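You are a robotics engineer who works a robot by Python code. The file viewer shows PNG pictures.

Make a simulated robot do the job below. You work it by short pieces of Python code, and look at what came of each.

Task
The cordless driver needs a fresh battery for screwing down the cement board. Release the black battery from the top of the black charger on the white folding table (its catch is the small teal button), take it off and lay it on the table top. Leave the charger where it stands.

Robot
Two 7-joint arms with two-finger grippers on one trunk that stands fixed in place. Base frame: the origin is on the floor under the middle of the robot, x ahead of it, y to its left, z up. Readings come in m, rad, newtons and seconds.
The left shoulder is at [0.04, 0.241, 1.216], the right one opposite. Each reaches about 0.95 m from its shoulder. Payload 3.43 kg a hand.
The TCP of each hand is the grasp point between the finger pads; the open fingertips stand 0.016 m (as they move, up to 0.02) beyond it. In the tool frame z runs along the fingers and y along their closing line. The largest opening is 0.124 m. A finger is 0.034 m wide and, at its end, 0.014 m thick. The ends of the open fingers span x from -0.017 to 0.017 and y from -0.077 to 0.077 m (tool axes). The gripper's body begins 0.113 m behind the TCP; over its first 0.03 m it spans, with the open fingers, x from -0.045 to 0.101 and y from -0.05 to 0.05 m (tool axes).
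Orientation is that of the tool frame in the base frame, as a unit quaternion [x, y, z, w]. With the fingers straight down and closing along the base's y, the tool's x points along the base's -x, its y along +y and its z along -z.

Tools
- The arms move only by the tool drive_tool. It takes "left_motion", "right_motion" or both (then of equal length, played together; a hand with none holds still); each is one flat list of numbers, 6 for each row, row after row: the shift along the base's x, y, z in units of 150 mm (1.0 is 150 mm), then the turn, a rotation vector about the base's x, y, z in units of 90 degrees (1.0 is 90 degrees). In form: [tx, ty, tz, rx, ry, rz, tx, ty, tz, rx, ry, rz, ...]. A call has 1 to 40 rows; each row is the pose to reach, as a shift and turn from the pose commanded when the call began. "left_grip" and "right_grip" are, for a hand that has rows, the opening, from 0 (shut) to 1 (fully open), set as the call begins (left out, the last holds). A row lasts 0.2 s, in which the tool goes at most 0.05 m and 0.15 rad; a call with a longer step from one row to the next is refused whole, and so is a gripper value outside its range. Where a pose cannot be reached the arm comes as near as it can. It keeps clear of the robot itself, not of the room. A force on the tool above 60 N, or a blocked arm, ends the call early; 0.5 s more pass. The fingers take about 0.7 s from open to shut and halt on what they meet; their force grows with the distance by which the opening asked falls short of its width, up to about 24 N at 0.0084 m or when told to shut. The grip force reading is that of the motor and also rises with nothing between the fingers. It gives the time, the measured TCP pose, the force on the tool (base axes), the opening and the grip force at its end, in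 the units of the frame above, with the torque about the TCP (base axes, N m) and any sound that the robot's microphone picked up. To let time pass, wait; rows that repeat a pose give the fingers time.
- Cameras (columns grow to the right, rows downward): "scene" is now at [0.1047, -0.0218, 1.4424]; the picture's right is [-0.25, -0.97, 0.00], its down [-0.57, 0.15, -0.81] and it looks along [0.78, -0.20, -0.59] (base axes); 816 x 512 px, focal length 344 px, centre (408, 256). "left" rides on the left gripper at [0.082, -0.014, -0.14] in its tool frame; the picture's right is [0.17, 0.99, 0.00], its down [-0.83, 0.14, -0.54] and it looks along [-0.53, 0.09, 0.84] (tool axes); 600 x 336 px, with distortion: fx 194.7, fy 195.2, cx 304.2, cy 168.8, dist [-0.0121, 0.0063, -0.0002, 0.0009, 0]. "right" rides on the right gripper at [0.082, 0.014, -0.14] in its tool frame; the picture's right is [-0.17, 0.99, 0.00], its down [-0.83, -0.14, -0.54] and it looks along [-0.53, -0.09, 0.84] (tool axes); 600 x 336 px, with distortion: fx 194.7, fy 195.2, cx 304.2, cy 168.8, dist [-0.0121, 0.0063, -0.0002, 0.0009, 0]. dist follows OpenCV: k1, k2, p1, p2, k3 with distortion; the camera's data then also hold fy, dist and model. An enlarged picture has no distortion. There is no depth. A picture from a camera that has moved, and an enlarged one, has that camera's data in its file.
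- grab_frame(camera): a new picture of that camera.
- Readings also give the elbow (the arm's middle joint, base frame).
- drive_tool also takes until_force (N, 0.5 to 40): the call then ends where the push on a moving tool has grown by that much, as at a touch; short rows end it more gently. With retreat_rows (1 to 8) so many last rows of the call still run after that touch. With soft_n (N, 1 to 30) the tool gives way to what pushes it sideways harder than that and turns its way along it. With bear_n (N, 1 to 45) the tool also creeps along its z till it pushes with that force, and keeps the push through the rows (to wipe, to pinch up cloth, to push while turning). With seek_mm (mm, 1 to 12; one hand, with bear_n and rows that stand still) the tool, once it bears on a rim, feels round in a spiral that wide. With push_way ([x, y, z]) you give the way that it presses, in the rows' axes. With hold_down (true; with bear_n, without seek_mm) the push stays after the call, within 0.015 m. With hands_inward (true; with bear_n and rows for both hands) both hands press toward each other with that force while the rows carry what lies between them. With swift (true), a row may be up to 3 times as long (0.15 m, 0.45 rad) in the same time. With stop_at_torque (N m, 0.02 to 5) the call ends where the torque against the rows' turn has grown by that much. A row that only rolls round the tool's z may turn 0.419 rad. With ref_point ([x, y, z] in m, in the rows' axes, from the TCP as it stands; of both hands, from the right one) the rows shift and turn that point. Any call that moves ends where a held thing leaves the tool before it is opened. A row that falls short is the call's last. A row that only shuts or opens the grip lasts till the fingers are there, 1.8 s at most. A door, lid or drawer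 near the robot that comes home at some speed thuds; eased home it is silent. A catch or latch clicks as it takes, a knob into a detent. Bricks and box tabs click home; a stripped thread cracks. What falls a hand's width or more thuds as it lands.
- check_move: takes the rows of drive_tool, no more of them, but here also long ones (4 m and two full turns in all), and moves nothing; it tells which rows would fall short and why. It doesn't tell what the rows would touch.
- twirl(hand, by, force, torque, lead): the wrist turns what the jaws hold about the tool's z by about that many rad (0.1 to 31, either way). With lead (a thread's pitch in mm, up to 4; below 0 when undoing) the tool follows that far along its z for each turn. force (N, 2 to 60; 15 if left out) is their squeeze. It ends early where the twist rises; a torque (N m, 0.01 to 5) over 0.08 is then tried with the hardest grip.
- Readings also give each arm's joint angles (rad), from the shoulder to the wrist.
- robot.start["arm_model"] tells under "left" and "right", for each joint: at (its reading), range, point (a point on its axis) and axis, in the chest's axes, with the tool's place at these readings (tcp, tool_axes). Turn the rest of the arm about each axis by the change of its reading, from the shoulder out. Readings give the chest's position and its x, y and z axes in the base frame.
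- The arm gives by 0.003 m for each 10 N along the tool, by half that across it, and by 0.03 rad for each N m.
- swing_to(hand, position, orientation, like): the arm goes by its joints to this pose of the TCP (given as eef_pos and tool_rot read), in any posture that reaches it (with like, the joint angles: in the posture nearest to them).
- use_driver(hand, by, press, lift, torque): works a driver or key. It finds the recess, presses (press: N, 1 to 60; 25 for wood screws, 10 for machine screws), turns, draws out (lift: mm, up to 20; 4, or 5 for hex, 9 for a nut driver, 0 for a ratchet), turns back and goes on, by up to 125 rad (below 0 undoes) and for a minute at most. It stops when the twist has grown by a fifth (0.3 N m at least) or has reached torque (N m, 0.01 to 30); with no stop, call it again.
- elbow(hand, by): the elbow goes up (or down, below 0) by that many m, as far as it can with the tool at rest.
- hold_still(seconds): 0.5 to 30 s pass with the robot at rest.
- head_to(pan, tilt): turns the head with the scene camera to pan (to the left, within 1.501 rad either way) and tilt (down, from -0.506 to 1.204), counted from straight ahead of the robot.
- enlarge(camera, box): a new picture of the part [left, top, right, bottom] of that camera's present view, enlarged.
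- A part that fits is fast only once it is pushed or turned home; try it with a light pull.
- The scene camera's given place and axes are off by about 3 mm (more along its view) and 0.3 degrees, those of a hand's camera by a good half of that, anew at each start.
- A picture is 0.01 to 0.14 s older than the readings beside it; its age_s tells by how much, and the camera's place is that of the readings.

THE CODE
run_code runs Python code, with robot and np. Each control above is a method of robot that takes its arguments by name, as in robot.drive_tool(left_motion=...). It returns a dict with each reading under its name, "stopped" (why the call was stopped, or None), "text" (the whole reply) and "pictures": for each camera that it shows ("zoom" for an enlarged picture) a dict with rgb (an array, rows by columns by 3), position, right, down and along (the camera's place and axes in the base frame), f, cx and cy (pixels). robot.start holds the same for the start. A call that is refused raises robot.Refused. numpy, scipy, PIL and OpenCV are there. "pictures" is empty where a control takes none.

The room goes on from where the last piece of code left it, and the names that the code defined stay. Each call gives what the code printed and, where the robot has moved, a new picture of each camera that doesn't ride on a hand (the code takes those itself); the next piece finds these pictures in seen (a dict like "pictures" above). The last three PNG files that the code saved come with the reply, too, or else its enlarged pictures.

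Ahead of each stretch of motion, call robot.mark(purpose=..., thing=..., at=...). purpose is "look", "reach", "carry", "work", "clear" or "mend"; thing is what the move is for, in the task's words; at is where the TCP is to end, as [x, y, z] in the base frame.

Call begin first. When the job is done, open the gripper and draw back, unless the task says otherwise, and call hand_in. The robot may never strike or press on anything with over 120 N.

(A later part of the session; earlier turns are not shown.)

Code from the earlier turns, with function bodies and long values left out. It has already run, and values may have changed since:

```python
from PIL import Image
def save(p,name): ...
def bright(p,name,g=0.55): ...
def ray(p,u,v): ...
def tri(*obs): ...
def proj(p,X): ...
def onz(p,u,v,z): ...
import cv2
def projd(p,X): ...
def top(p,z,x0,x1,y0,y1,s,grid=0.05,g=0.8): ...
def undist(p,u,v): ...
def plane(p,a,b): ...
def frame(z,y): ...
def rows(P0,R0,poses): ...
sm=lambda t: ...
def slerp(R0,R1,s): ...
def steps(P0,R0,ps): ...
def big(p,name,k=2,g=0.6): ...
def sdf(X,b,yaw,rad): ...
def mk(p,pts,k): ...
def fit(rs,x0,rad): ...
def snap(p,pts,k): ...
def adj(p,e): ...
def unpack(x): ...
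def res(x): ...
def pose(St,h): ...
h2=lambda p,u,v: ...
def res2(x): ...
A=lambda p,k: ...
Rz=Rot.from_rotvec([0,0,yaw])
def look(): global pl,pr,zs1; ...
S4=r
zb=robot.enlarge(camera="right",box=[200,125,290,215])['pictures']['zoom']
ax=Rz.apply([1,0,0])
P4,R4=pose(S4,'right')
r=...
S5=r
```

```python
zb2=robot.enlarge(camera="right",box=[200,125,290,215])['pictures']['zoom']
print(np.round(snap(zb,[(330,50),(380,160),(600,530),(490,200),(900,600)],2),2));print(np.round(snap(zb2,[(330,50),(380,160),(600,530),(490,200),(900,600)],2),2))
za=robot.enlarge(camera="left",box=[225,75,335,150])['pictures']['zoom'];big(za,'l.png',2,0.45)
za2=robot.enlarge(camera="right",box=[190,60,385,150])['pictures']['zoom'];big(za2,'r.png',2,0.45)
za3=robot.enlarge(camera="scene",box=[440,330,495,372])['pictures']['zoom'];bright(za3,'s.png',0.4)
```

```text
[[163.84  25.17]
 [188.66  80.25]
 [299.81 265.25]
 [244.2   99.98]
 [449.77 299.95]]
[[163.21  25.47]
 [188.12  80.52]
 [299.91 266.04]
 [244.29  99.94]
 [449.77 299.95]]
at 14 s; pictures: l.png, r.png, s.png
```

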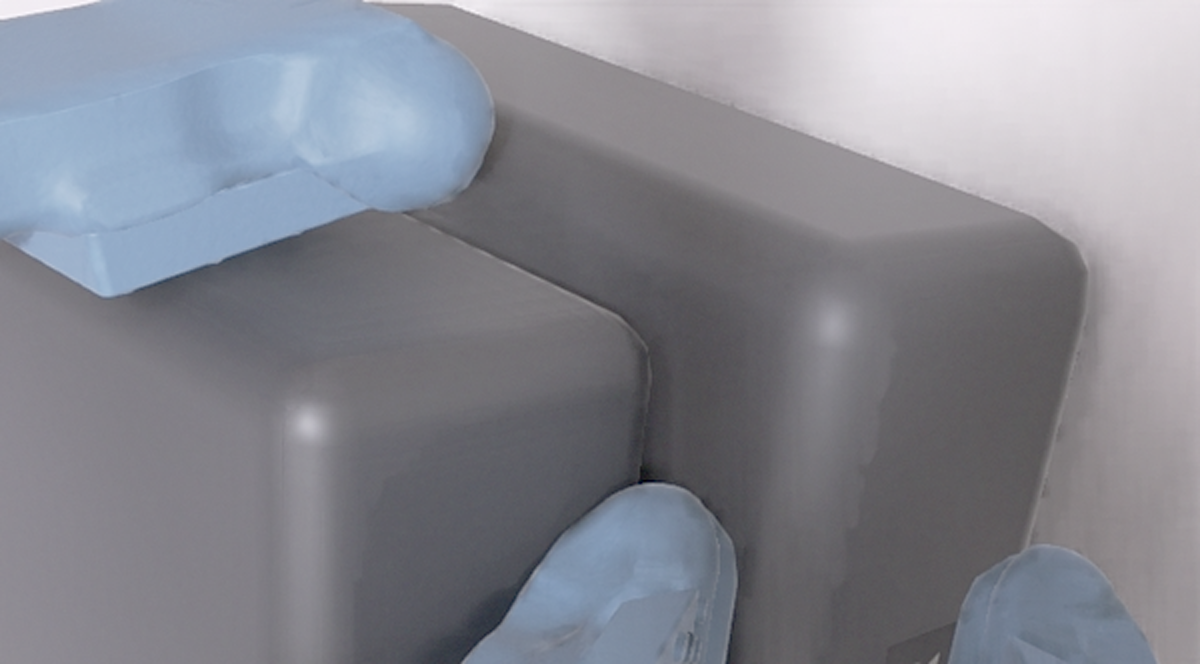

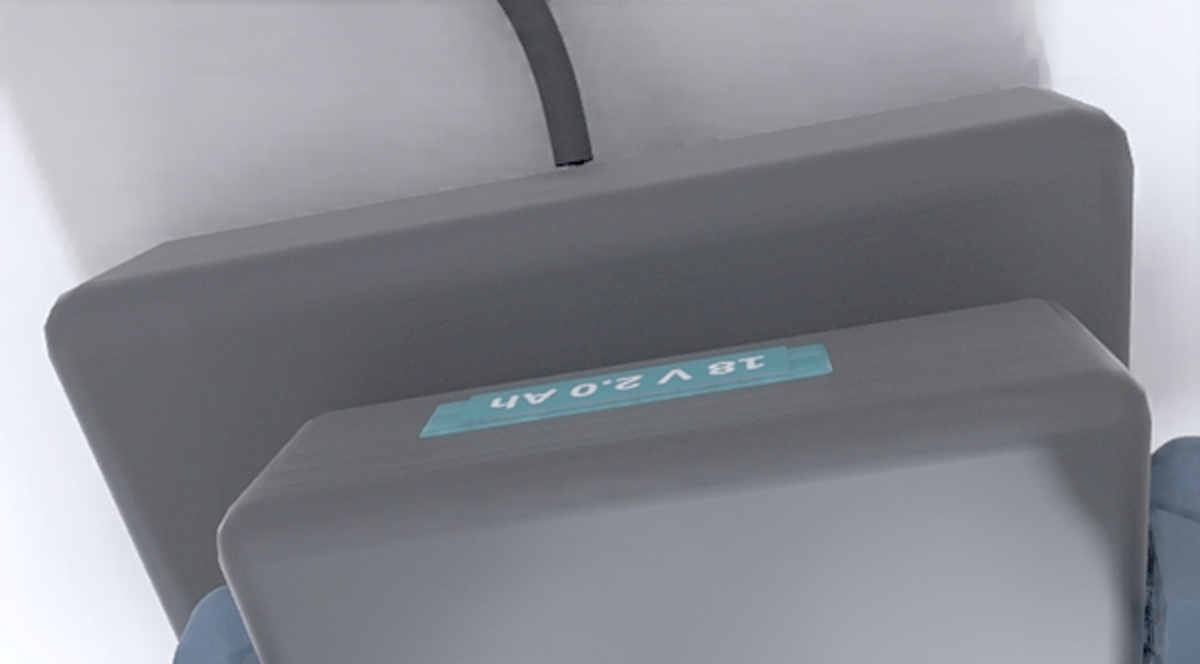

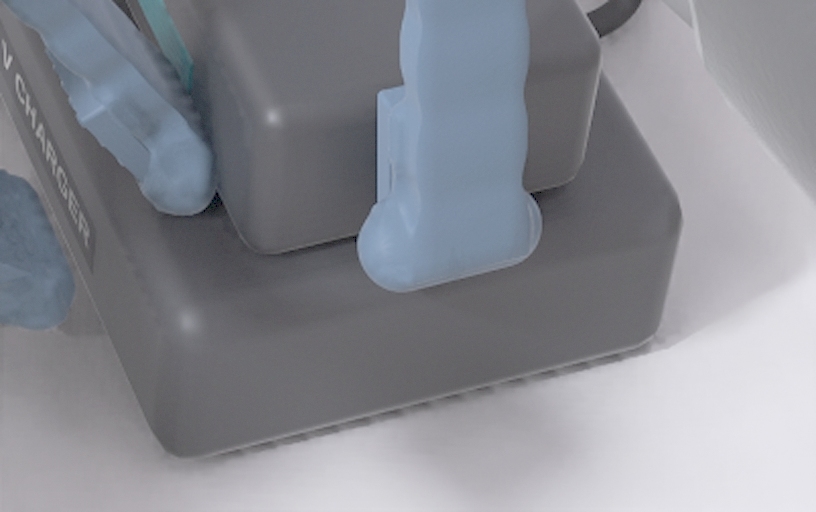

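```python
P5,R5=pose(S5,'right')
robot.mark(purpose="work",thing="black battery (take it off the charger)",at=[float(v) for v in P5+[0,0,0.025]])
r=robot.drive_tool(right_motion=rows(P5,R5,[(P5+[0,0,d],R5) for d in [0.0015,0.003,0.0045,0.006,0.008,0.010,0.013,0.017,0.021,0.025]]),until_force=8)
print(r['text']);S6=r
look()
```

```text
time_s: 15.3
left_eef_pos: [0.6019, -0.2275, 0.7882]
left_tool_rot: [-0.014, 0.934, -0.357, 0.006]
left_ft_force: [4.1, 1.8, 23.3]
left_still pressing with: 25
left_torque: [-0.49, -0.02, 0.1]
left_grip_width: 0.0215
left_grip_force: 5.5
left_joint angles: [1.009, -0.192, -1.115, 0.646, 1.723, -1.127, 0.86]
left_elbow: [0.3475, 0.1428, 1.0387]
right_eef_pos: [0.6252, -0.2911, 0.8082]
right_tool_rot: [0.717, -0.697, 0.005, 0.0]
right_ft_force: [-3.7, 0.8, -1.3]
right_torque: [-0.05, 0.26, -0.03]
right_grip_width: 0.1152
right_grip_force: 23.5
right_joint angles: [1.742, -0.3, 2.466, 1.216, 0.738, 1.019, 0.639]
right_elbow: [0.3936, -0.149, 1.2522]
right joints allow a turn about the tool's z of: [2.443, -3.665]
chest position: [-0.0008, -0.0006, 1.2149]
chest axes: [[1.0, 0.0, 0.0007], [0.0, 1.0, -0.0004], [-0.0007, 0.0004, 1.0]]
head pan, tilt: [-0.251, 0.63]
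heard: snap
stopped in row 4 (right hand): the force on the tool changed by as much as was asked; the commanded pose now lies on the row's line, as far along as the tool got
at 15 s; pictures: scene, l.png, r.png, s.png
```

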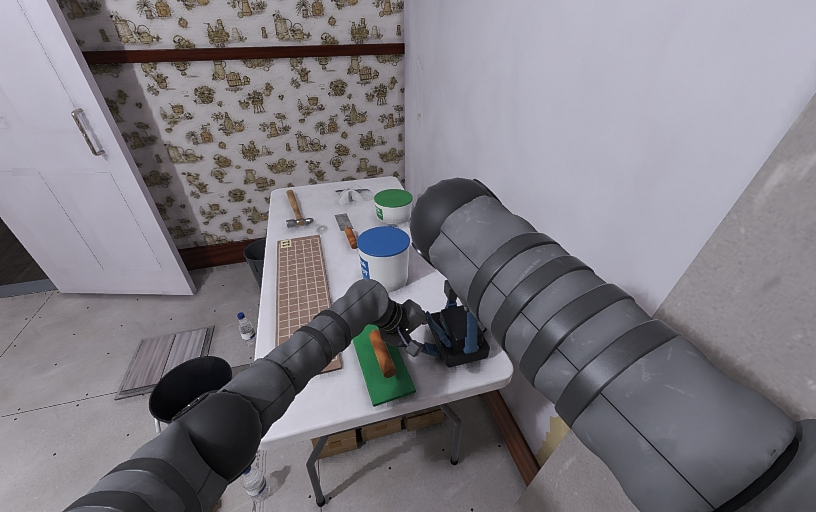

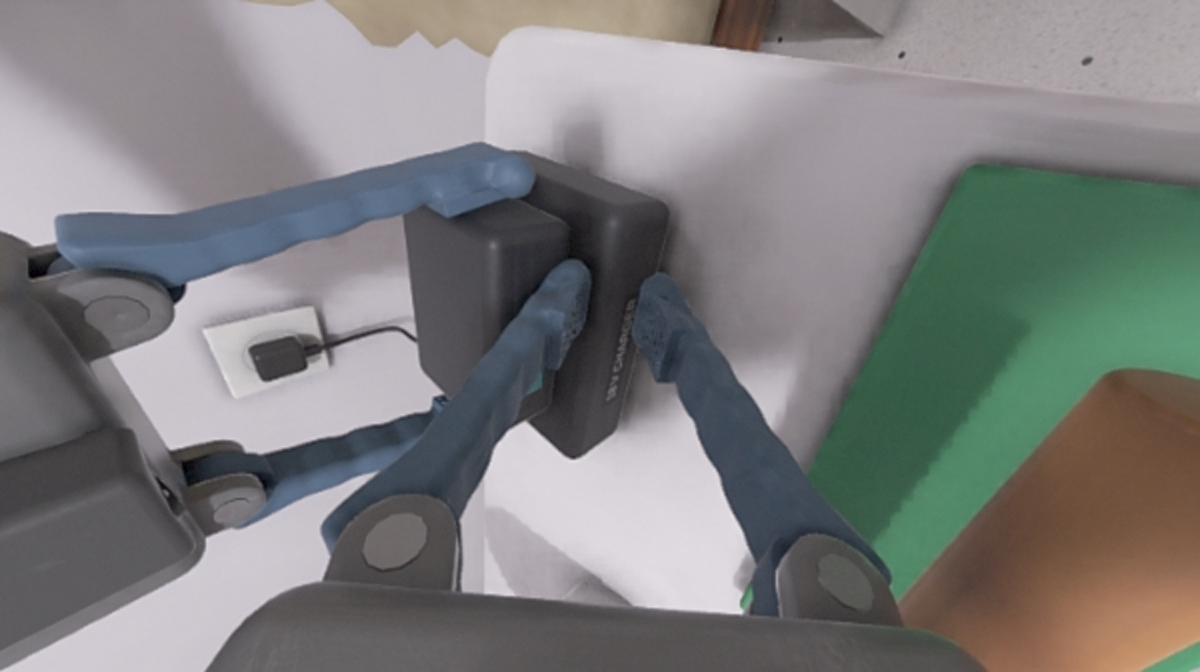

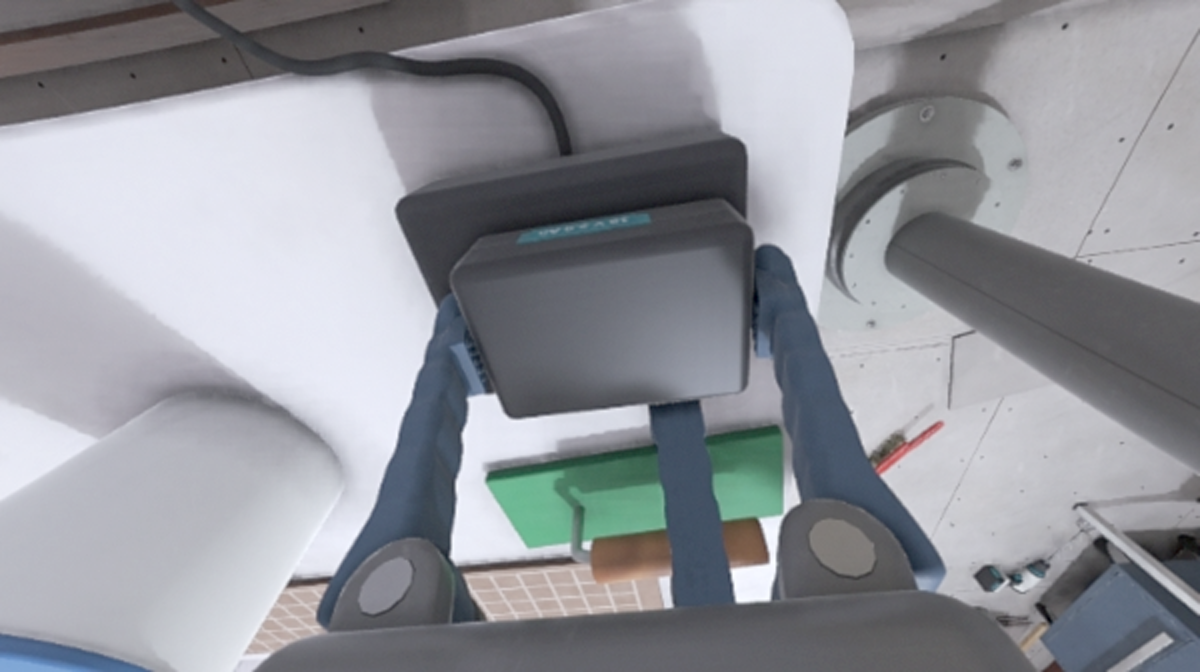

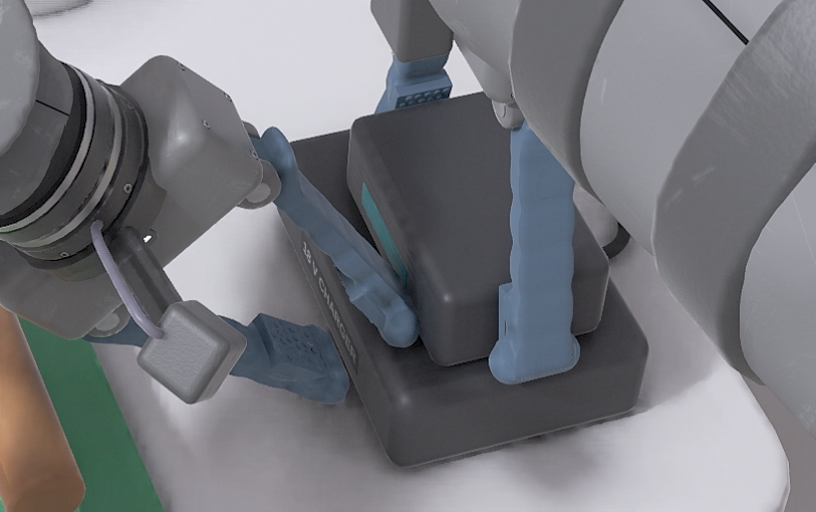

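```python
P6,R6=pose(S6,'right')
ax=-R6.apply([0,1,0]);ax[2]=0;ax/=np.linalg.norm(ax);print(ax)
robot.mark(purpose="work",thing="black battery (slide it off the charger)",at=[float(v) for v in P6+0.036*ax])
r=robot.drive_tool(right_motion=rows(P6,R6,[(P6+ax*d,R6) for d in np.r_[np.arange(1,9)*0.002,0.016+np.arange(1,6)*0.004]]),until_force=22)
print(r['text']);S7=r
look()
```

```text
[0.99959925 0.02830787 0.        ]
time_s: 17.2
left_eef_pos: [0.607, -0.2272, 0.7881]
left_tool_rot: [-0.019, 0.934, -0.358, 0.009]
left_ft_force: [12.4, 0.4, 26.1]
left_still pressing with: 25
left_torque: [-0.54, -0.02, 0.3]
left_grip_width: 0.022
left_grip_force: 7.3
left_joint angles: [1.011, -0.197, -1.112, 0.632, 1.721, -1.117, 0.853]
left_elbow: [0.3486, 0.1424, 1.0394]
right_eef_pos: [0.6309, -0.2904, 0.8089]
right_tool_rot: [0.721, -0.693, 0.006, 0.001]
right_ft_force: [-3.9, -0.5, -0.1]
right_torque: [0.07, -0.46, 0.38]
right_grip_width: 0.1152
right_grip_force: 23.1
right_joint angles: [1.731, -0.297, 2.456, 1.19, 0.73, 1.033, 0.637]
right_elbow: [0.3962, -0.1518, 1.2503]
right joints allow a turn about the tool's z of: [2.443, -3.665]
chest position: [0.0003, -0.0004, 1.2157]
chest axes: [[1.0, 0.0004, 0.0005], [-0.0004, 1.0, -0.0004], [-0.0005, 0.0004, 1.0]]
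head pan, tilt: [-0.251, 0.63]
stopped in row 7 (right hand): the force on the tool changed by as much as was asked; the commanded pose now lies on the row's line, as far along as the tool got
at 17 s; pictures: scene, l.png, r.png, s.png
```

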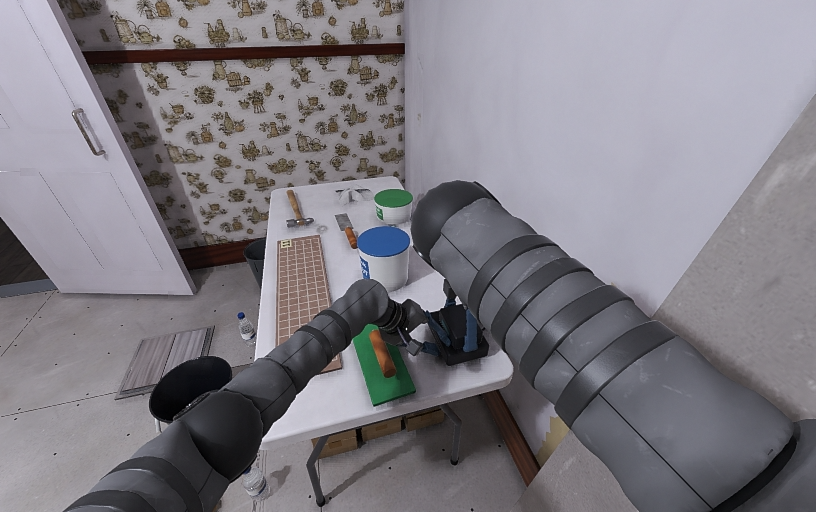

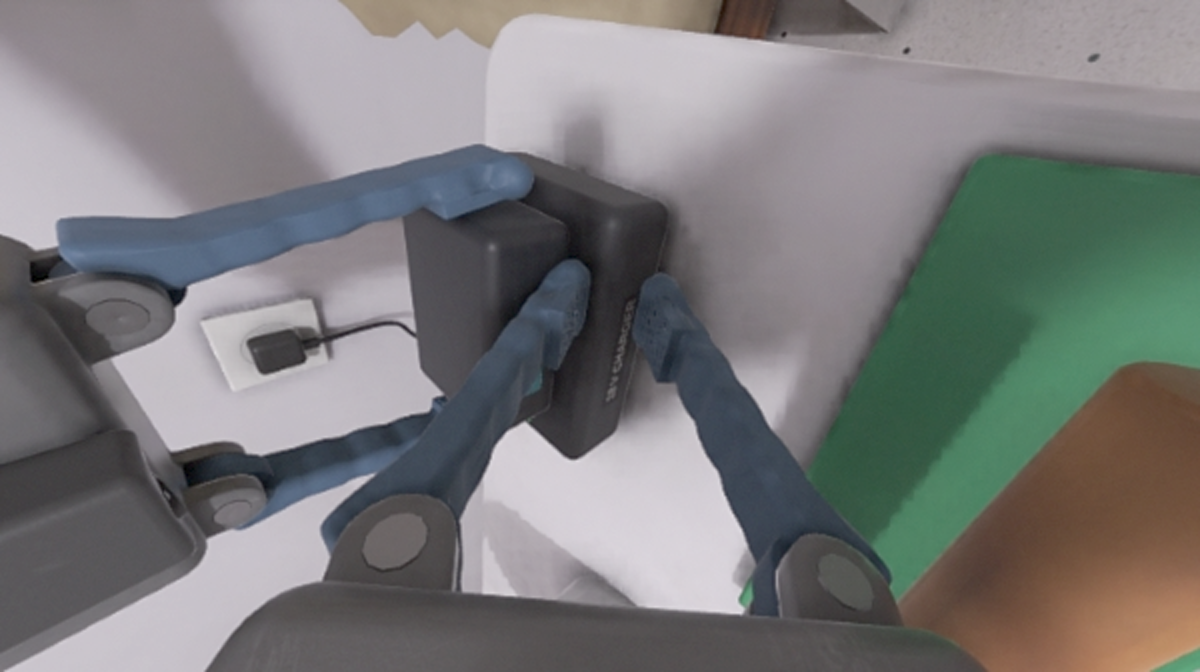

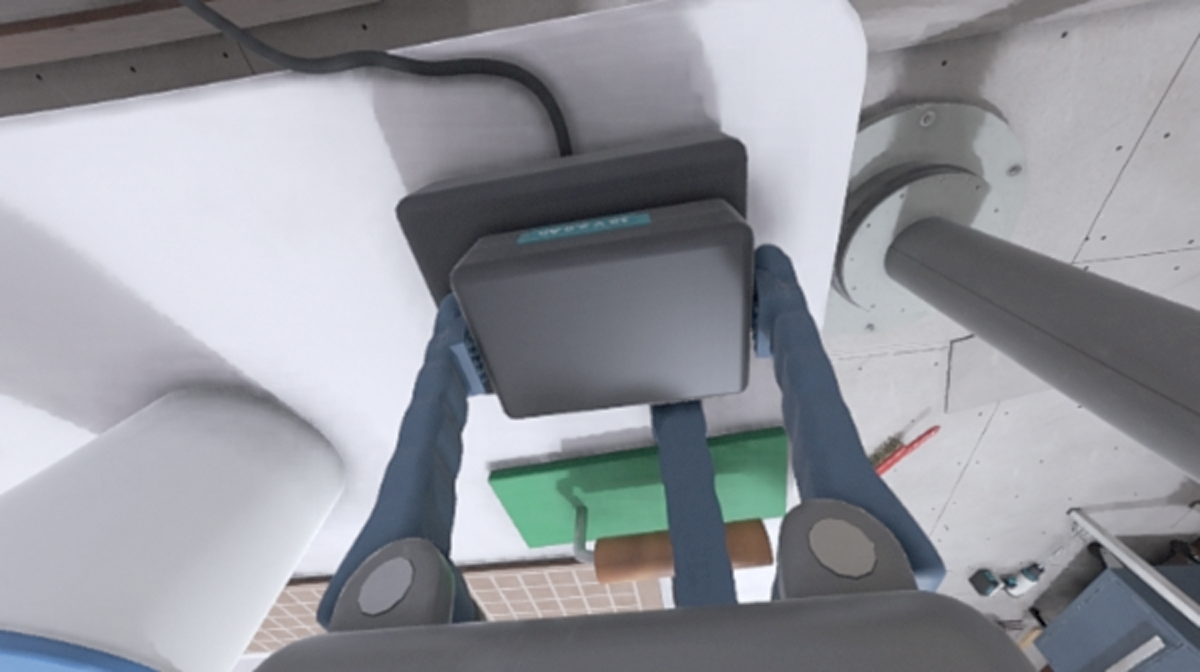

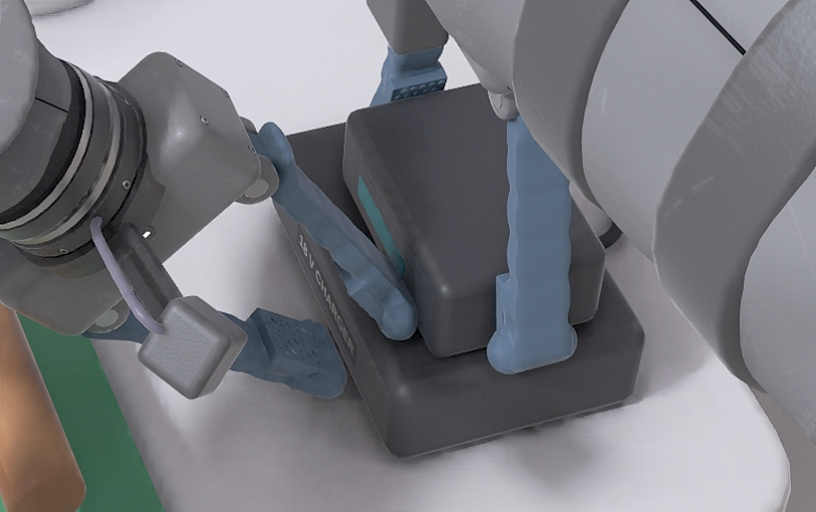

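```python
P7,R7=pose(S7,'right')
ax=-R7.apply([0,1,0]);ax[2]=0;ax/=np.linalg.norm(ax);print(ax)
robot.mark(purpose="work",thing="black battery (slide it off the charger)",at=[float(v) for v in P7-0.036*ax])
r=robot.drive_tool(right_motion=rows(P7,R7,[(P7-ax*d,R7) for d in np.r_[np.arange(1,7)*0.002,0.012+np.arange(1,7)*0.004]]),until_force=22)
print(r['text']);S8=r
look()
```

```text
[0.9992147 0.0396229 0.       ]
time_s: 19.5
left_eef_pos: [0.5966, -0.2289, 0.7874]
left_tool_rot: [-0.006, 0.934, -0.357, 0.0]
left_ft_force: [-11.0, 3.3, 25.1]
left_still pressing with: 25
left_torque: [-0.48, -0.01, -0.23]
left_grip_width: 0.0213
left_grip_force: 5.4
left_joint angles: [1.005, -0.192, -1.114, 0.651, 1.731, -1.141, 0.855]
left_elbow: [0.3471, 0.1443, 1.0373]
right_eef_pos: [0.6212, -0.292, 0.8087]
right_tool_rot: [-0.706, 0.708, -0.004, -0.002]
right_ft_force: [3.2, -4.0, 0.2]
right_torque: [0.27, -0.05, -0.21]
right_grip_width: 0.115
right_grip_force: 23.1
right_joint angles: [1.744, -0.311, 2.454, 1.243, 0.759, 1.023, 0.641]
right_elbow: [0.3942, -0.1471, 1.2526]
right joints allow a turn about the tool's z of: [2.443, -3.665]
chest position: [-0.0012, 0.0014, 1.2163]
chest axes: [[1.0, -0.0004, 0.0012], [0.0004, 1.0, -0.0003], [-0.0012, 0.0003, 1.0]]
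head pan, tilt: [-0.251, 0.63]
stopped in row 9 (right hand): the force on the tool changed by as much as was asked; the commanded pose now lies on the row's line, as far along as the tool got
at 20 s; pictures: scene, l.png, r.png, s.png
```

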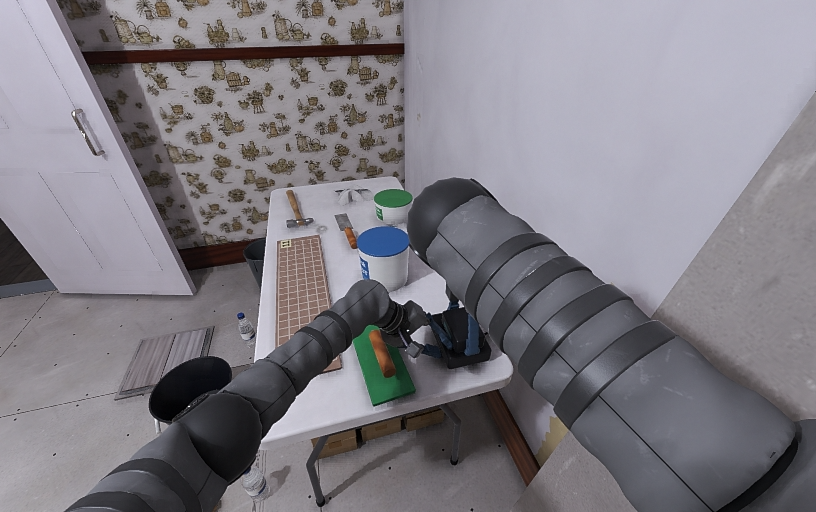

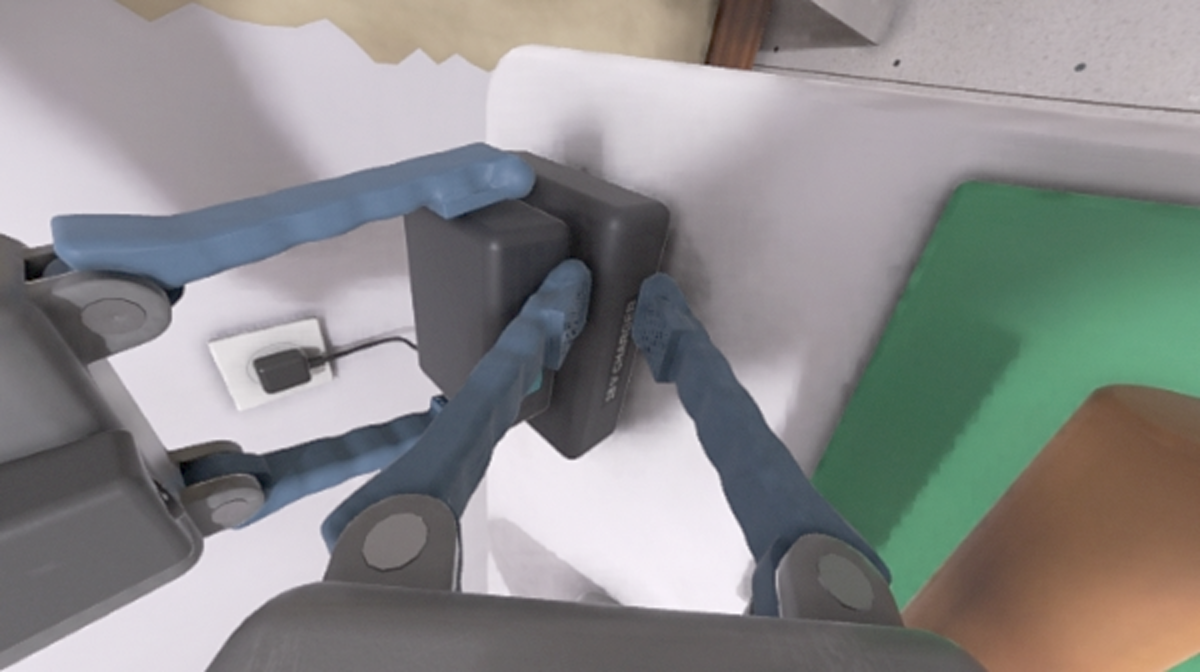

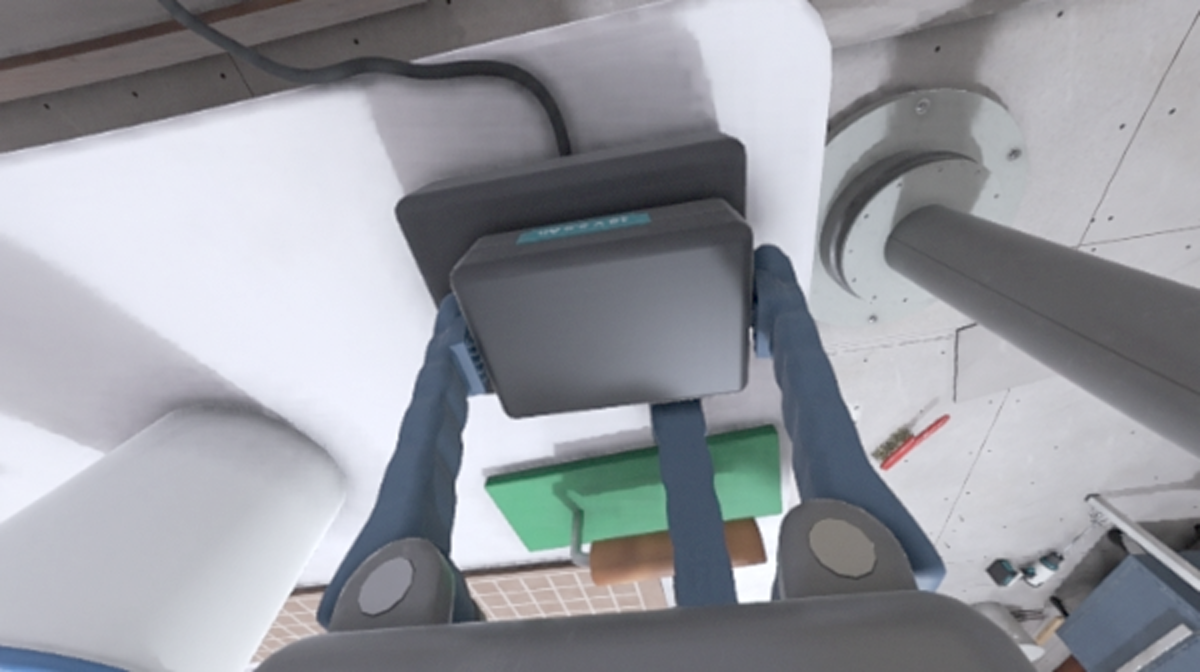

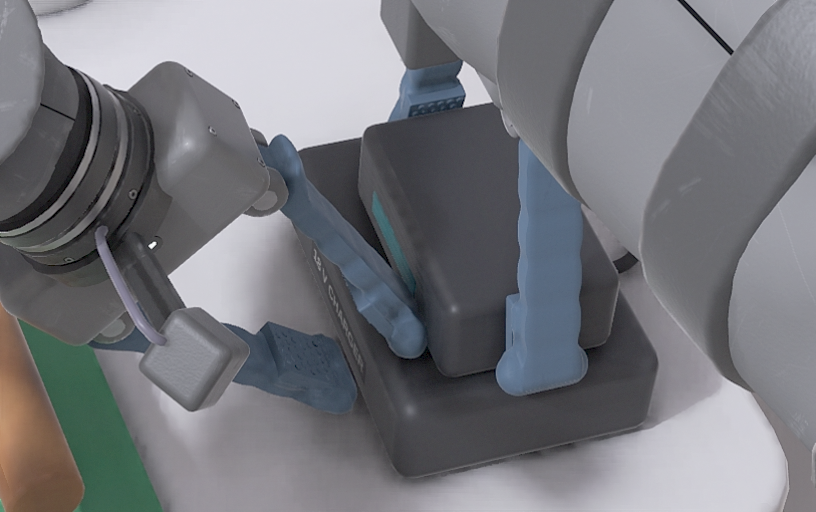

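```python
zb3=robot.enlarge(camera="right",box=[200,125,290,215])['pictures']['zoom']
for p in (zb,zb2,zb3): print(np.round(snap(p,[(330,50),(380,160),(600,530),(490,200),(900,600)],2),2).tolist())
za_=robot.enlarge(camera="right",box=[190,60,385,150])['pictures']['zoom']
for p in (za2,za_): print(np.round(snap(p,[(110,490),(1131,250),(300,217),(900,108),(1146,480)],2),2).tolist())
zc=robot.enlarge(camera="right",box=[215,145,265,205])['pictures']['zoom'];big(zc,'r.png',2,0.45)
zd=robot.enlarge(camera="scene",box=[440,298,468,316])['pictures']['zoom'];bright(zd,'s.png',0.45)
ze=robot.enlarge(camera="right",box=[480,265,545,305])['pictures']['zoom'];big(ze,'l.png',2,0.5)
```

```text
[[163.84, 25.17], [188.66, 80.25], [299.81, 265.25], [244.2, 99.98], [449.77, 299.95]]
[[163.21, 25.47], [188.12, 80.52], [299.91, 266.04], [244.29, 99.94], [449.77, 299.95]]
[[162.94, 25.6], [187.96, 80.63], [299.91, 266.04], [242.07, 100.86], [449.67, 299.05]]
[[54.66, 244.79], [565.55, 124.75], [149.7, 107.95], [449.7, 53.45], [574.95, 239.87]]
[[54.39, 244.92], [563.05, 124.79], [149.88, 108.84], [449.75, 53.75], [573.65, 239.79]]
at 20 s; pictures: r.png, s.png, l.png
```

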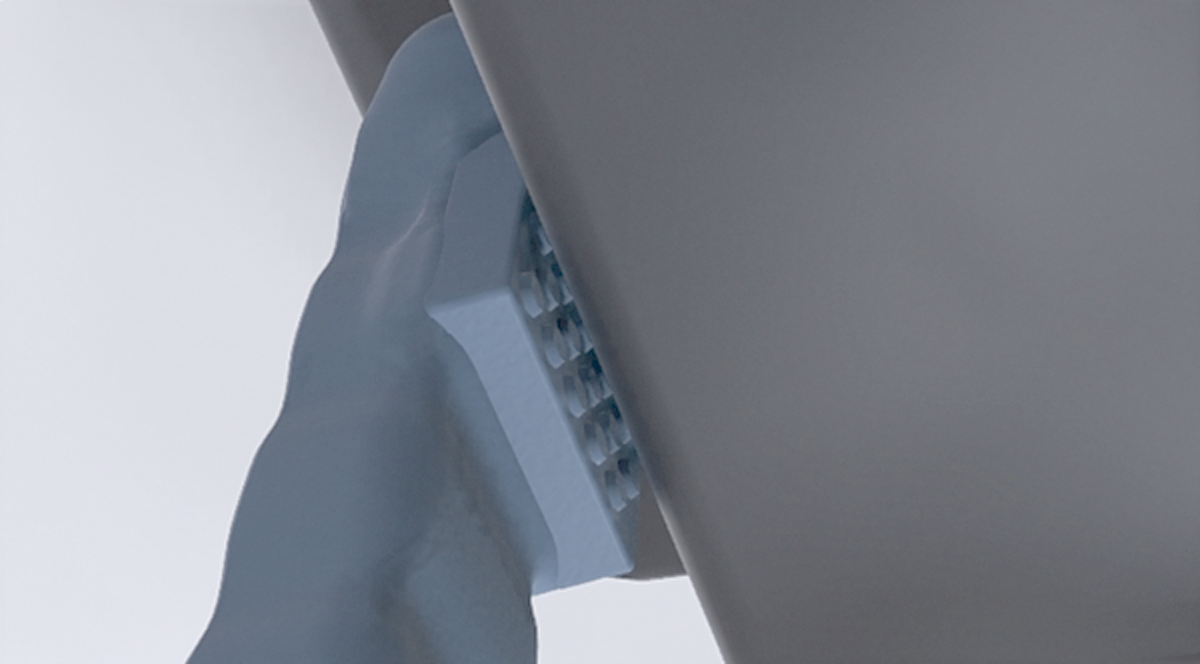

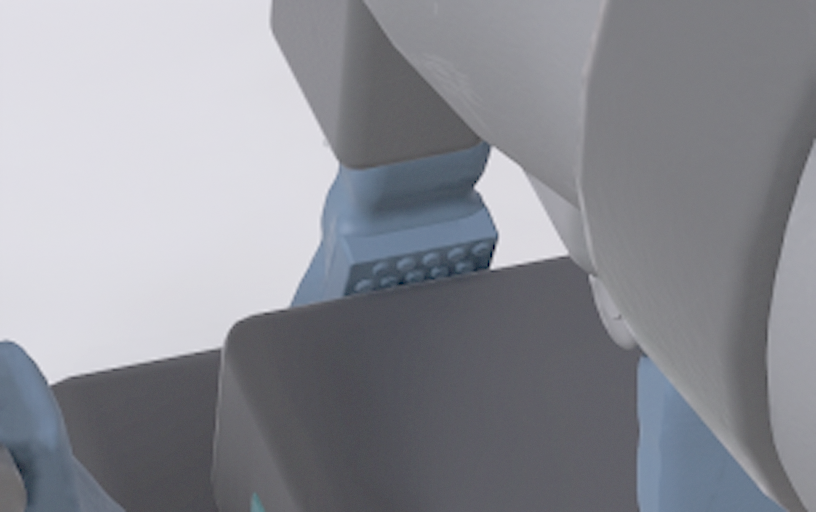

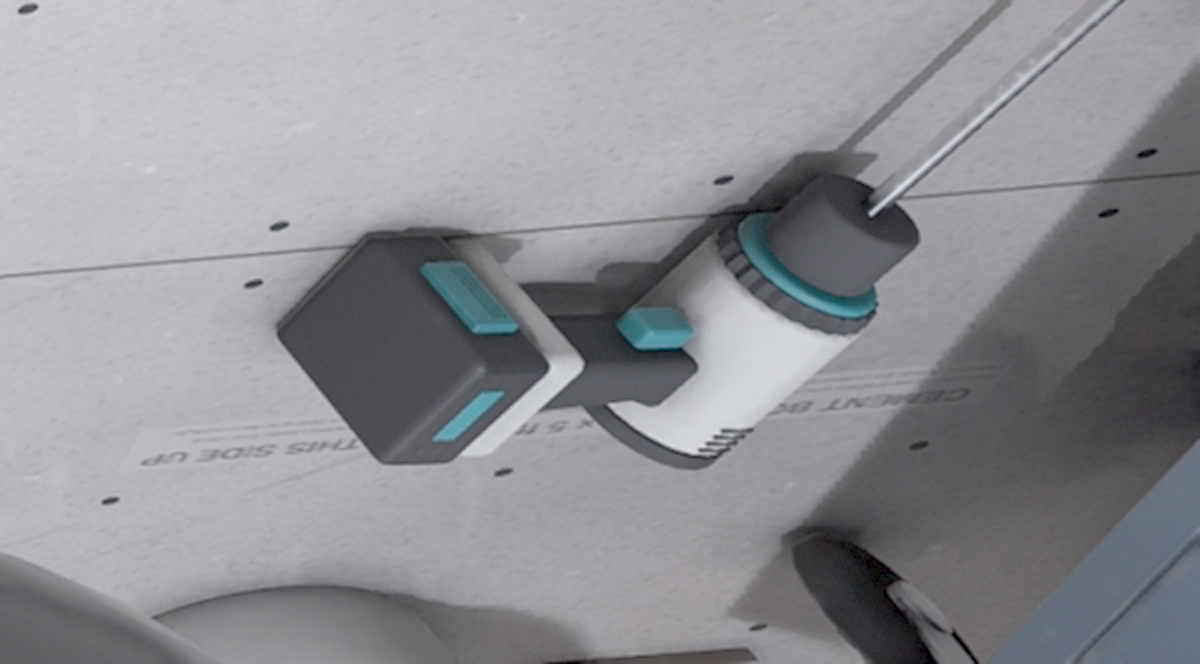

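```python
P8,R8=pose(S8,'right')
robot.mark(purpose="work",thing="black battery (take it off the charger)",at=[float(v) for v in P8+[0,0,0.02]])
r=robot.drive_tool(right_motion=rows(P8,R8,[(P8+[0.0005,-0.0007,d],R8) for d in [0.0015,0.003,0.0045,0.006,0.008,0.010,0.012,0.014,0.017,0.020]]),until_force=18)
print(r['text']);S9=r
look()
```

```text
time_s: 22.8
left_eef_pos: [0.5995, -0.2298, 0.7884]
left_tool_rot: [-0.007, 0.934, -0.357, 0.001]
left_ft_force: [-7.9, 2.5, 24.5]
left_still pressing with: 25
left_torque: [-0.52, -0.03, -0.18]
left_grip_width: 0.0213
left_grip_force: 4.9
left_joint angles: [1.005, -0.194, -1.114, 0.646, 1.73, -1.14, 0.853]
left_elbow: [0.3461, 0.1448, 1.0379]
right_eef_pos: [0.6211, -0.2904, 0.8293]
right_tool_rot: [0.713, -0.701, 0.003, 0.0]
right_ft_force: [6.0, -1.4, 0.2]
right_torque: [0.07, -0.11, -0.07]
right_grip_width: 0.1059
right_grip_force: 23.0
right_joint angles: [1.784, -0.321, 2.452, 1.267, 0.745, 1.052, 0.611]
right_elbow: [0.3887, -0.1426, 1.2651]
right joints allow a turn about the tool's z of: [2.443, -3.665]
chest position: [-0.0008, 0.0015, 1.2163]
chest axes: [[1.0, 0.0001, 0.0008], [-0.0001, 1.0, -0.0004], [-0.0008, 0.0004, 1.0]]
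head pan, tilt: [-0.251, 0.63]
heard: click
at 23 s; pictures: scene, l.png, r.png, s.png
```

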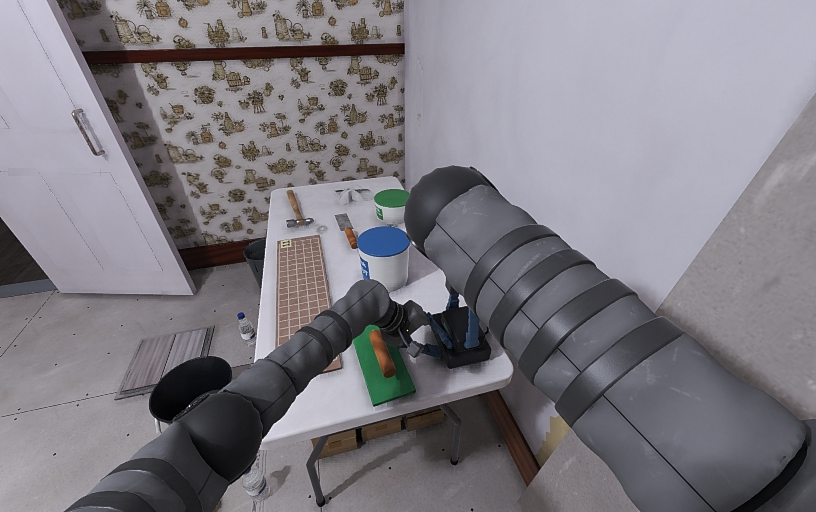

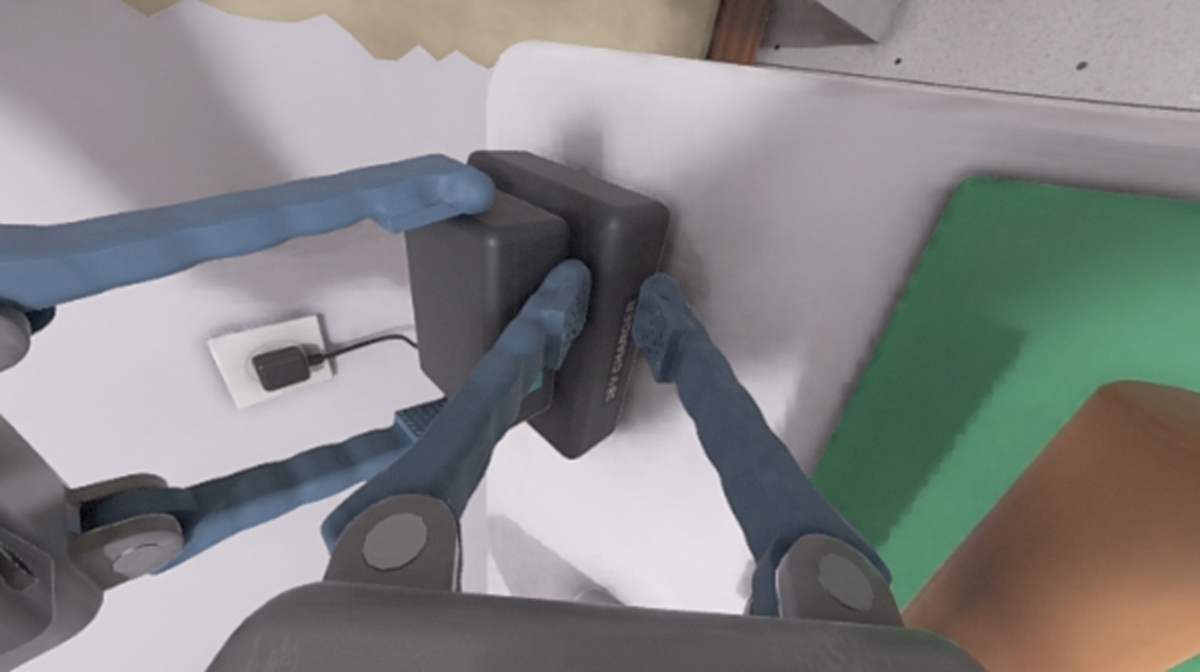

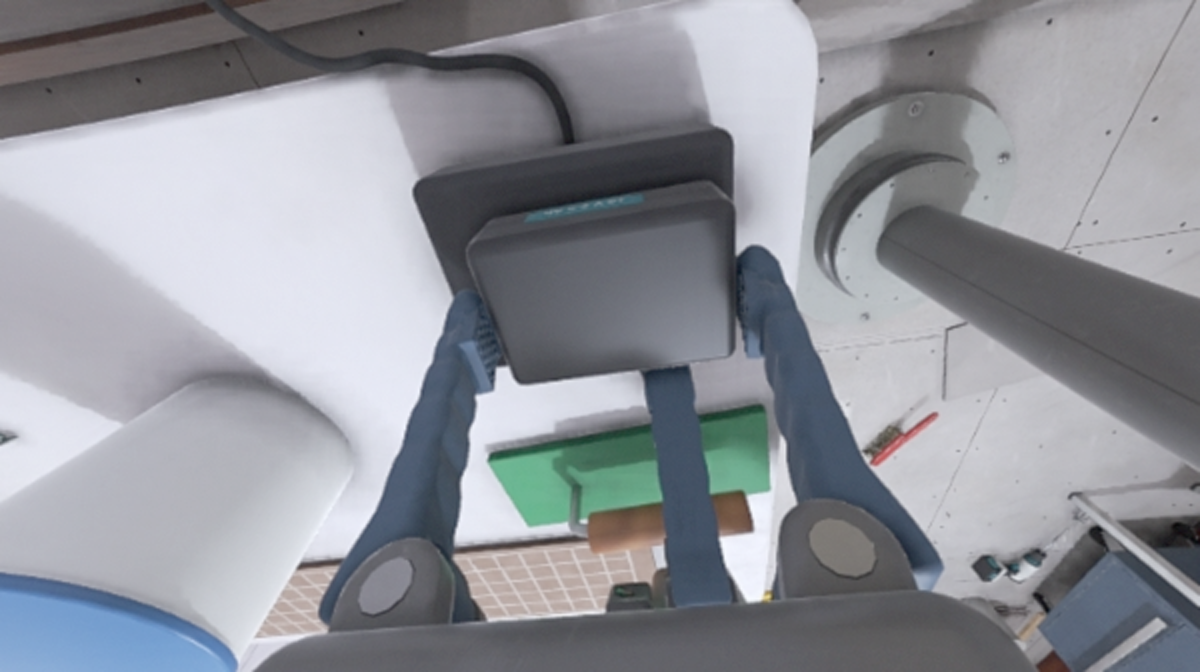

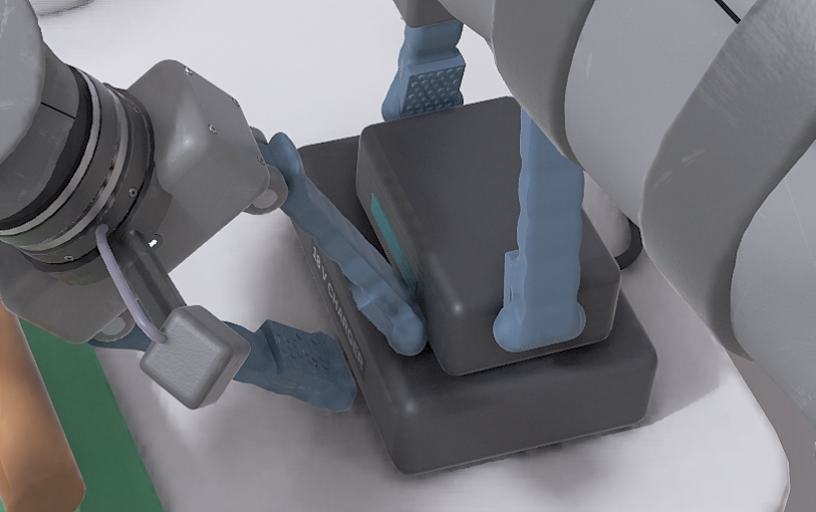

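```python
P9,R9=pose(S9,'right')
ax=-R9.apply([0,1,0]);ax[2]=0;ax/=np.linalg.norm(ax)
ds=np.r_[np.arange(1,7)*0.003,0.018+np.arange(1,5)*0.004]
h=robot.hold_still(seconds=0.5)
heard=[l for l in h['text'].splitlines() if 'heard' in l];print(heard,h['right_eef_pos'],h['right_ft_force'],h['right_grip_width'])
sg=-1 if any('pop' in l for l in heard) else 1
robot.mark(purpose="work",thing="black battery (slide it off the charger)",at=[float(v) for v in P9+sg*ds[-1]*ax])
r=robot.drive_tool(right_motion=rows(P9,R9,[(P9+sg*ax*d,R9) for d in ds]),until_force=28 if sg>0 else 14)
print(sg,r['text']);S10=r
look()
```

```text
[] [0.6212, -0.2904, 0.8293] [5.2, -0.4, -0.3] 0.1059
1 time_s: 25.5
left_eef_pos: [0.6055, -0.2279, 0.7882]
left_tool_rot: [-0.014, 0.933, -0.359, 0.007]
left_ft_force: [5.3, 1.2, 27.9]
left_still pressing with: 25
left_torque: [-0.59, 0.02, 0.18]
left_grip_width: 0.022
left_grip_force: 7.0
left_joint angles: [1.007, -0.195, -1.108, 0.634, 1.723, -1.122, 0.845]
left_elbow: [0.3461, 0.1448, 1.0379]
right_eef_pos: [0.6352, -0.2918, 0.8279]
right_tool_rot: [0.719, -0.695, 0.002, 0.002]
right_ft_force: [2.2, -0.8, -0.8]
right_torque: [0.03, -0.16, 0.18]
right_grip_width: 0.1059
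right_grip_force: 23.7
right_joint angles: [1.754, -0.307, 2.424, 1.192, 0.717, 1.096, 0.625]
right_elbow: [0.3954, -0.1521, 1.2583]
right joints allow a turn about the tool's z of: [2.443, -3.665]
chest position: [-0.0005, 0.0003, 1.2144]
chest axes: [[1.0, 0.0005, 0.0006], [-0.0005, 1.0, -0.0004], [-0.0006, 0.0004, 1.0]]
head pan, tilt: [-0.251, 0.63]
stopped in row 9 (right hand): the force on the tool changed by as much as was asked; the commanded pose now lies on the row's line, as far along as the tool got
at 26 s; pictures: scene, l.png, r.png, s.png
```

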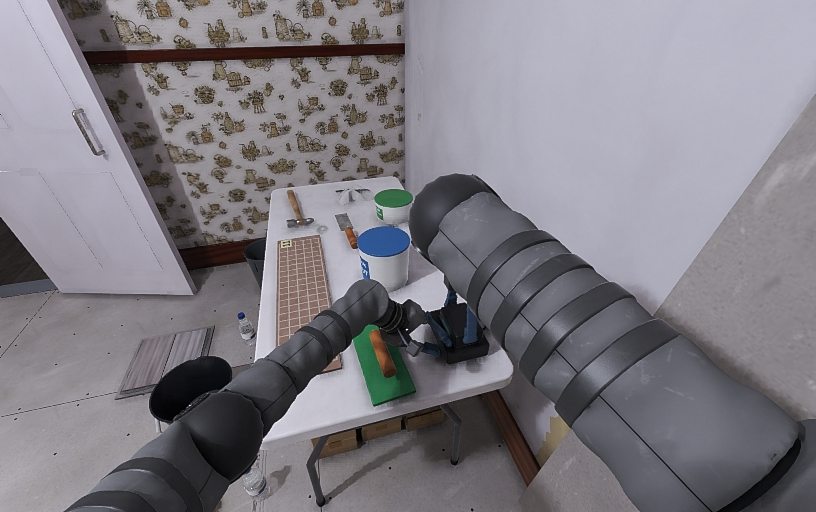

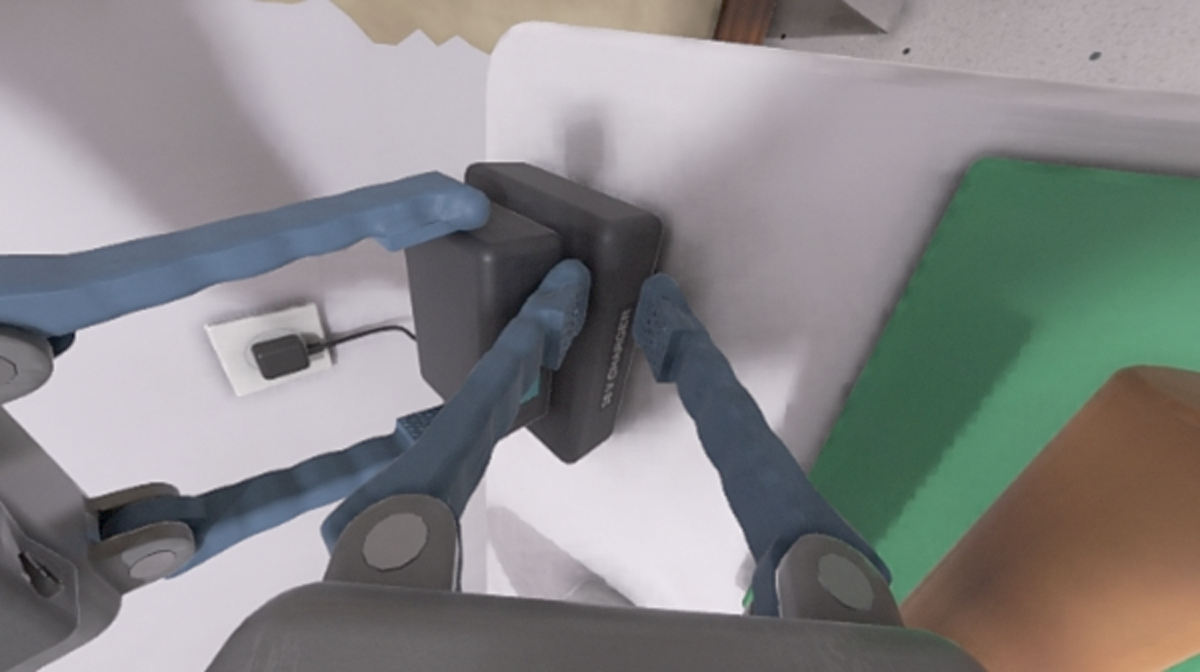

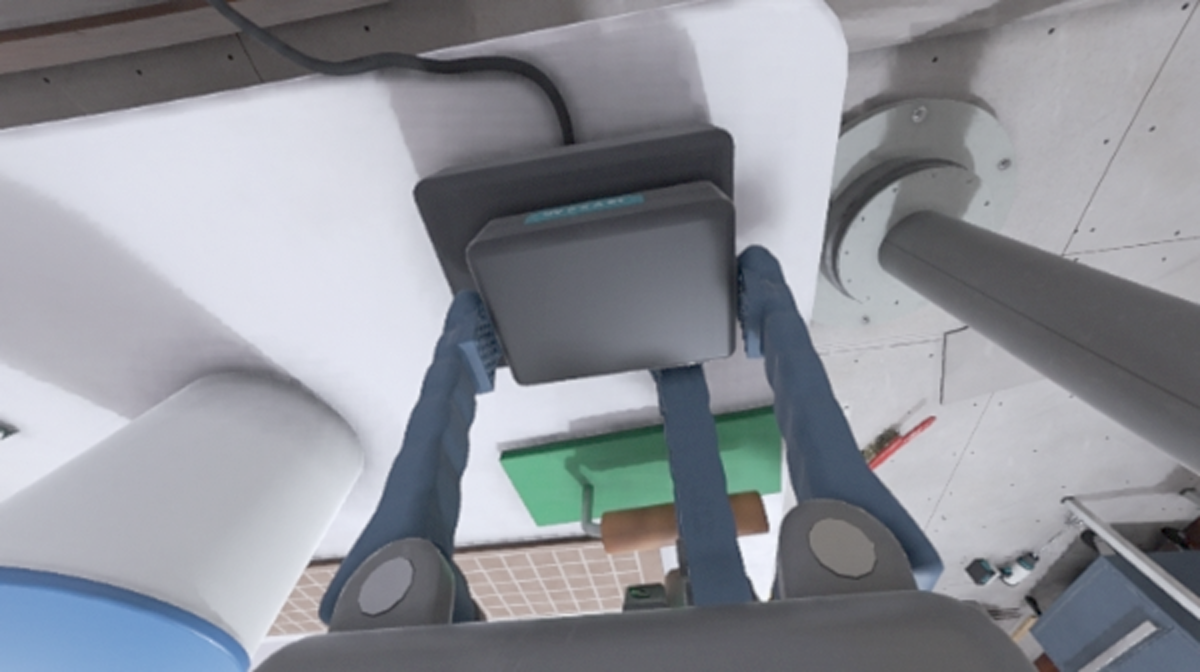

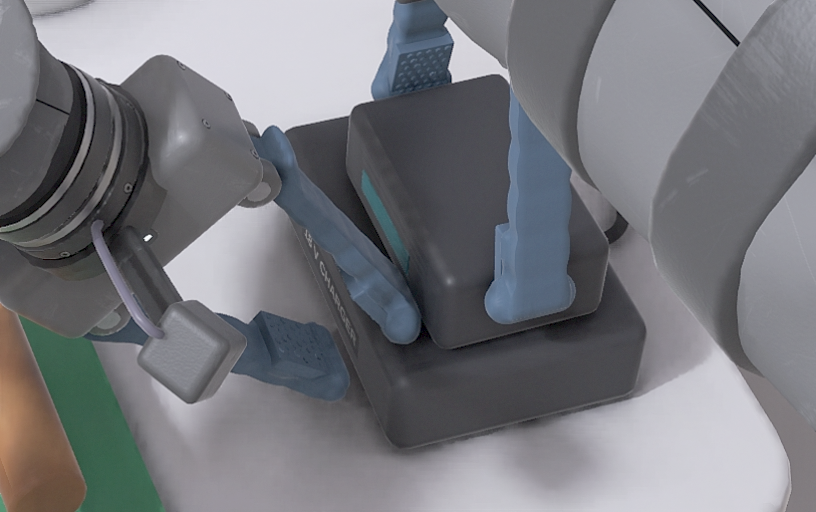

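```python
zc2=robot.enlarge(camera="right",box=[220,138,270,198])['pictures']['zoom'];big(zc2,'r.png',2,0.5)
def sat(p,name,box,k=5):
    a=(np.asarray(p['rgb'])/255.)**0.6;a=a[box[1]:box[3],box[0]:box[2]];m=a.mean(-1,keepdims=True);a=np.clip((m+(a-m)*2.2)*1.4,0,1)
    Image.fromarray(cv2.resize((a*255).astype('uint8'),None,fx=k,fy=k,interpolation=cv2.INTER_CUBIC)).save(name)
sat(zc2,'l.png',[190,20,400,260],4);sat(zc,'s.png',[190,40,400,280],4)
```

```text
at 26 s; pictures: r.png, l.png, s.png
```

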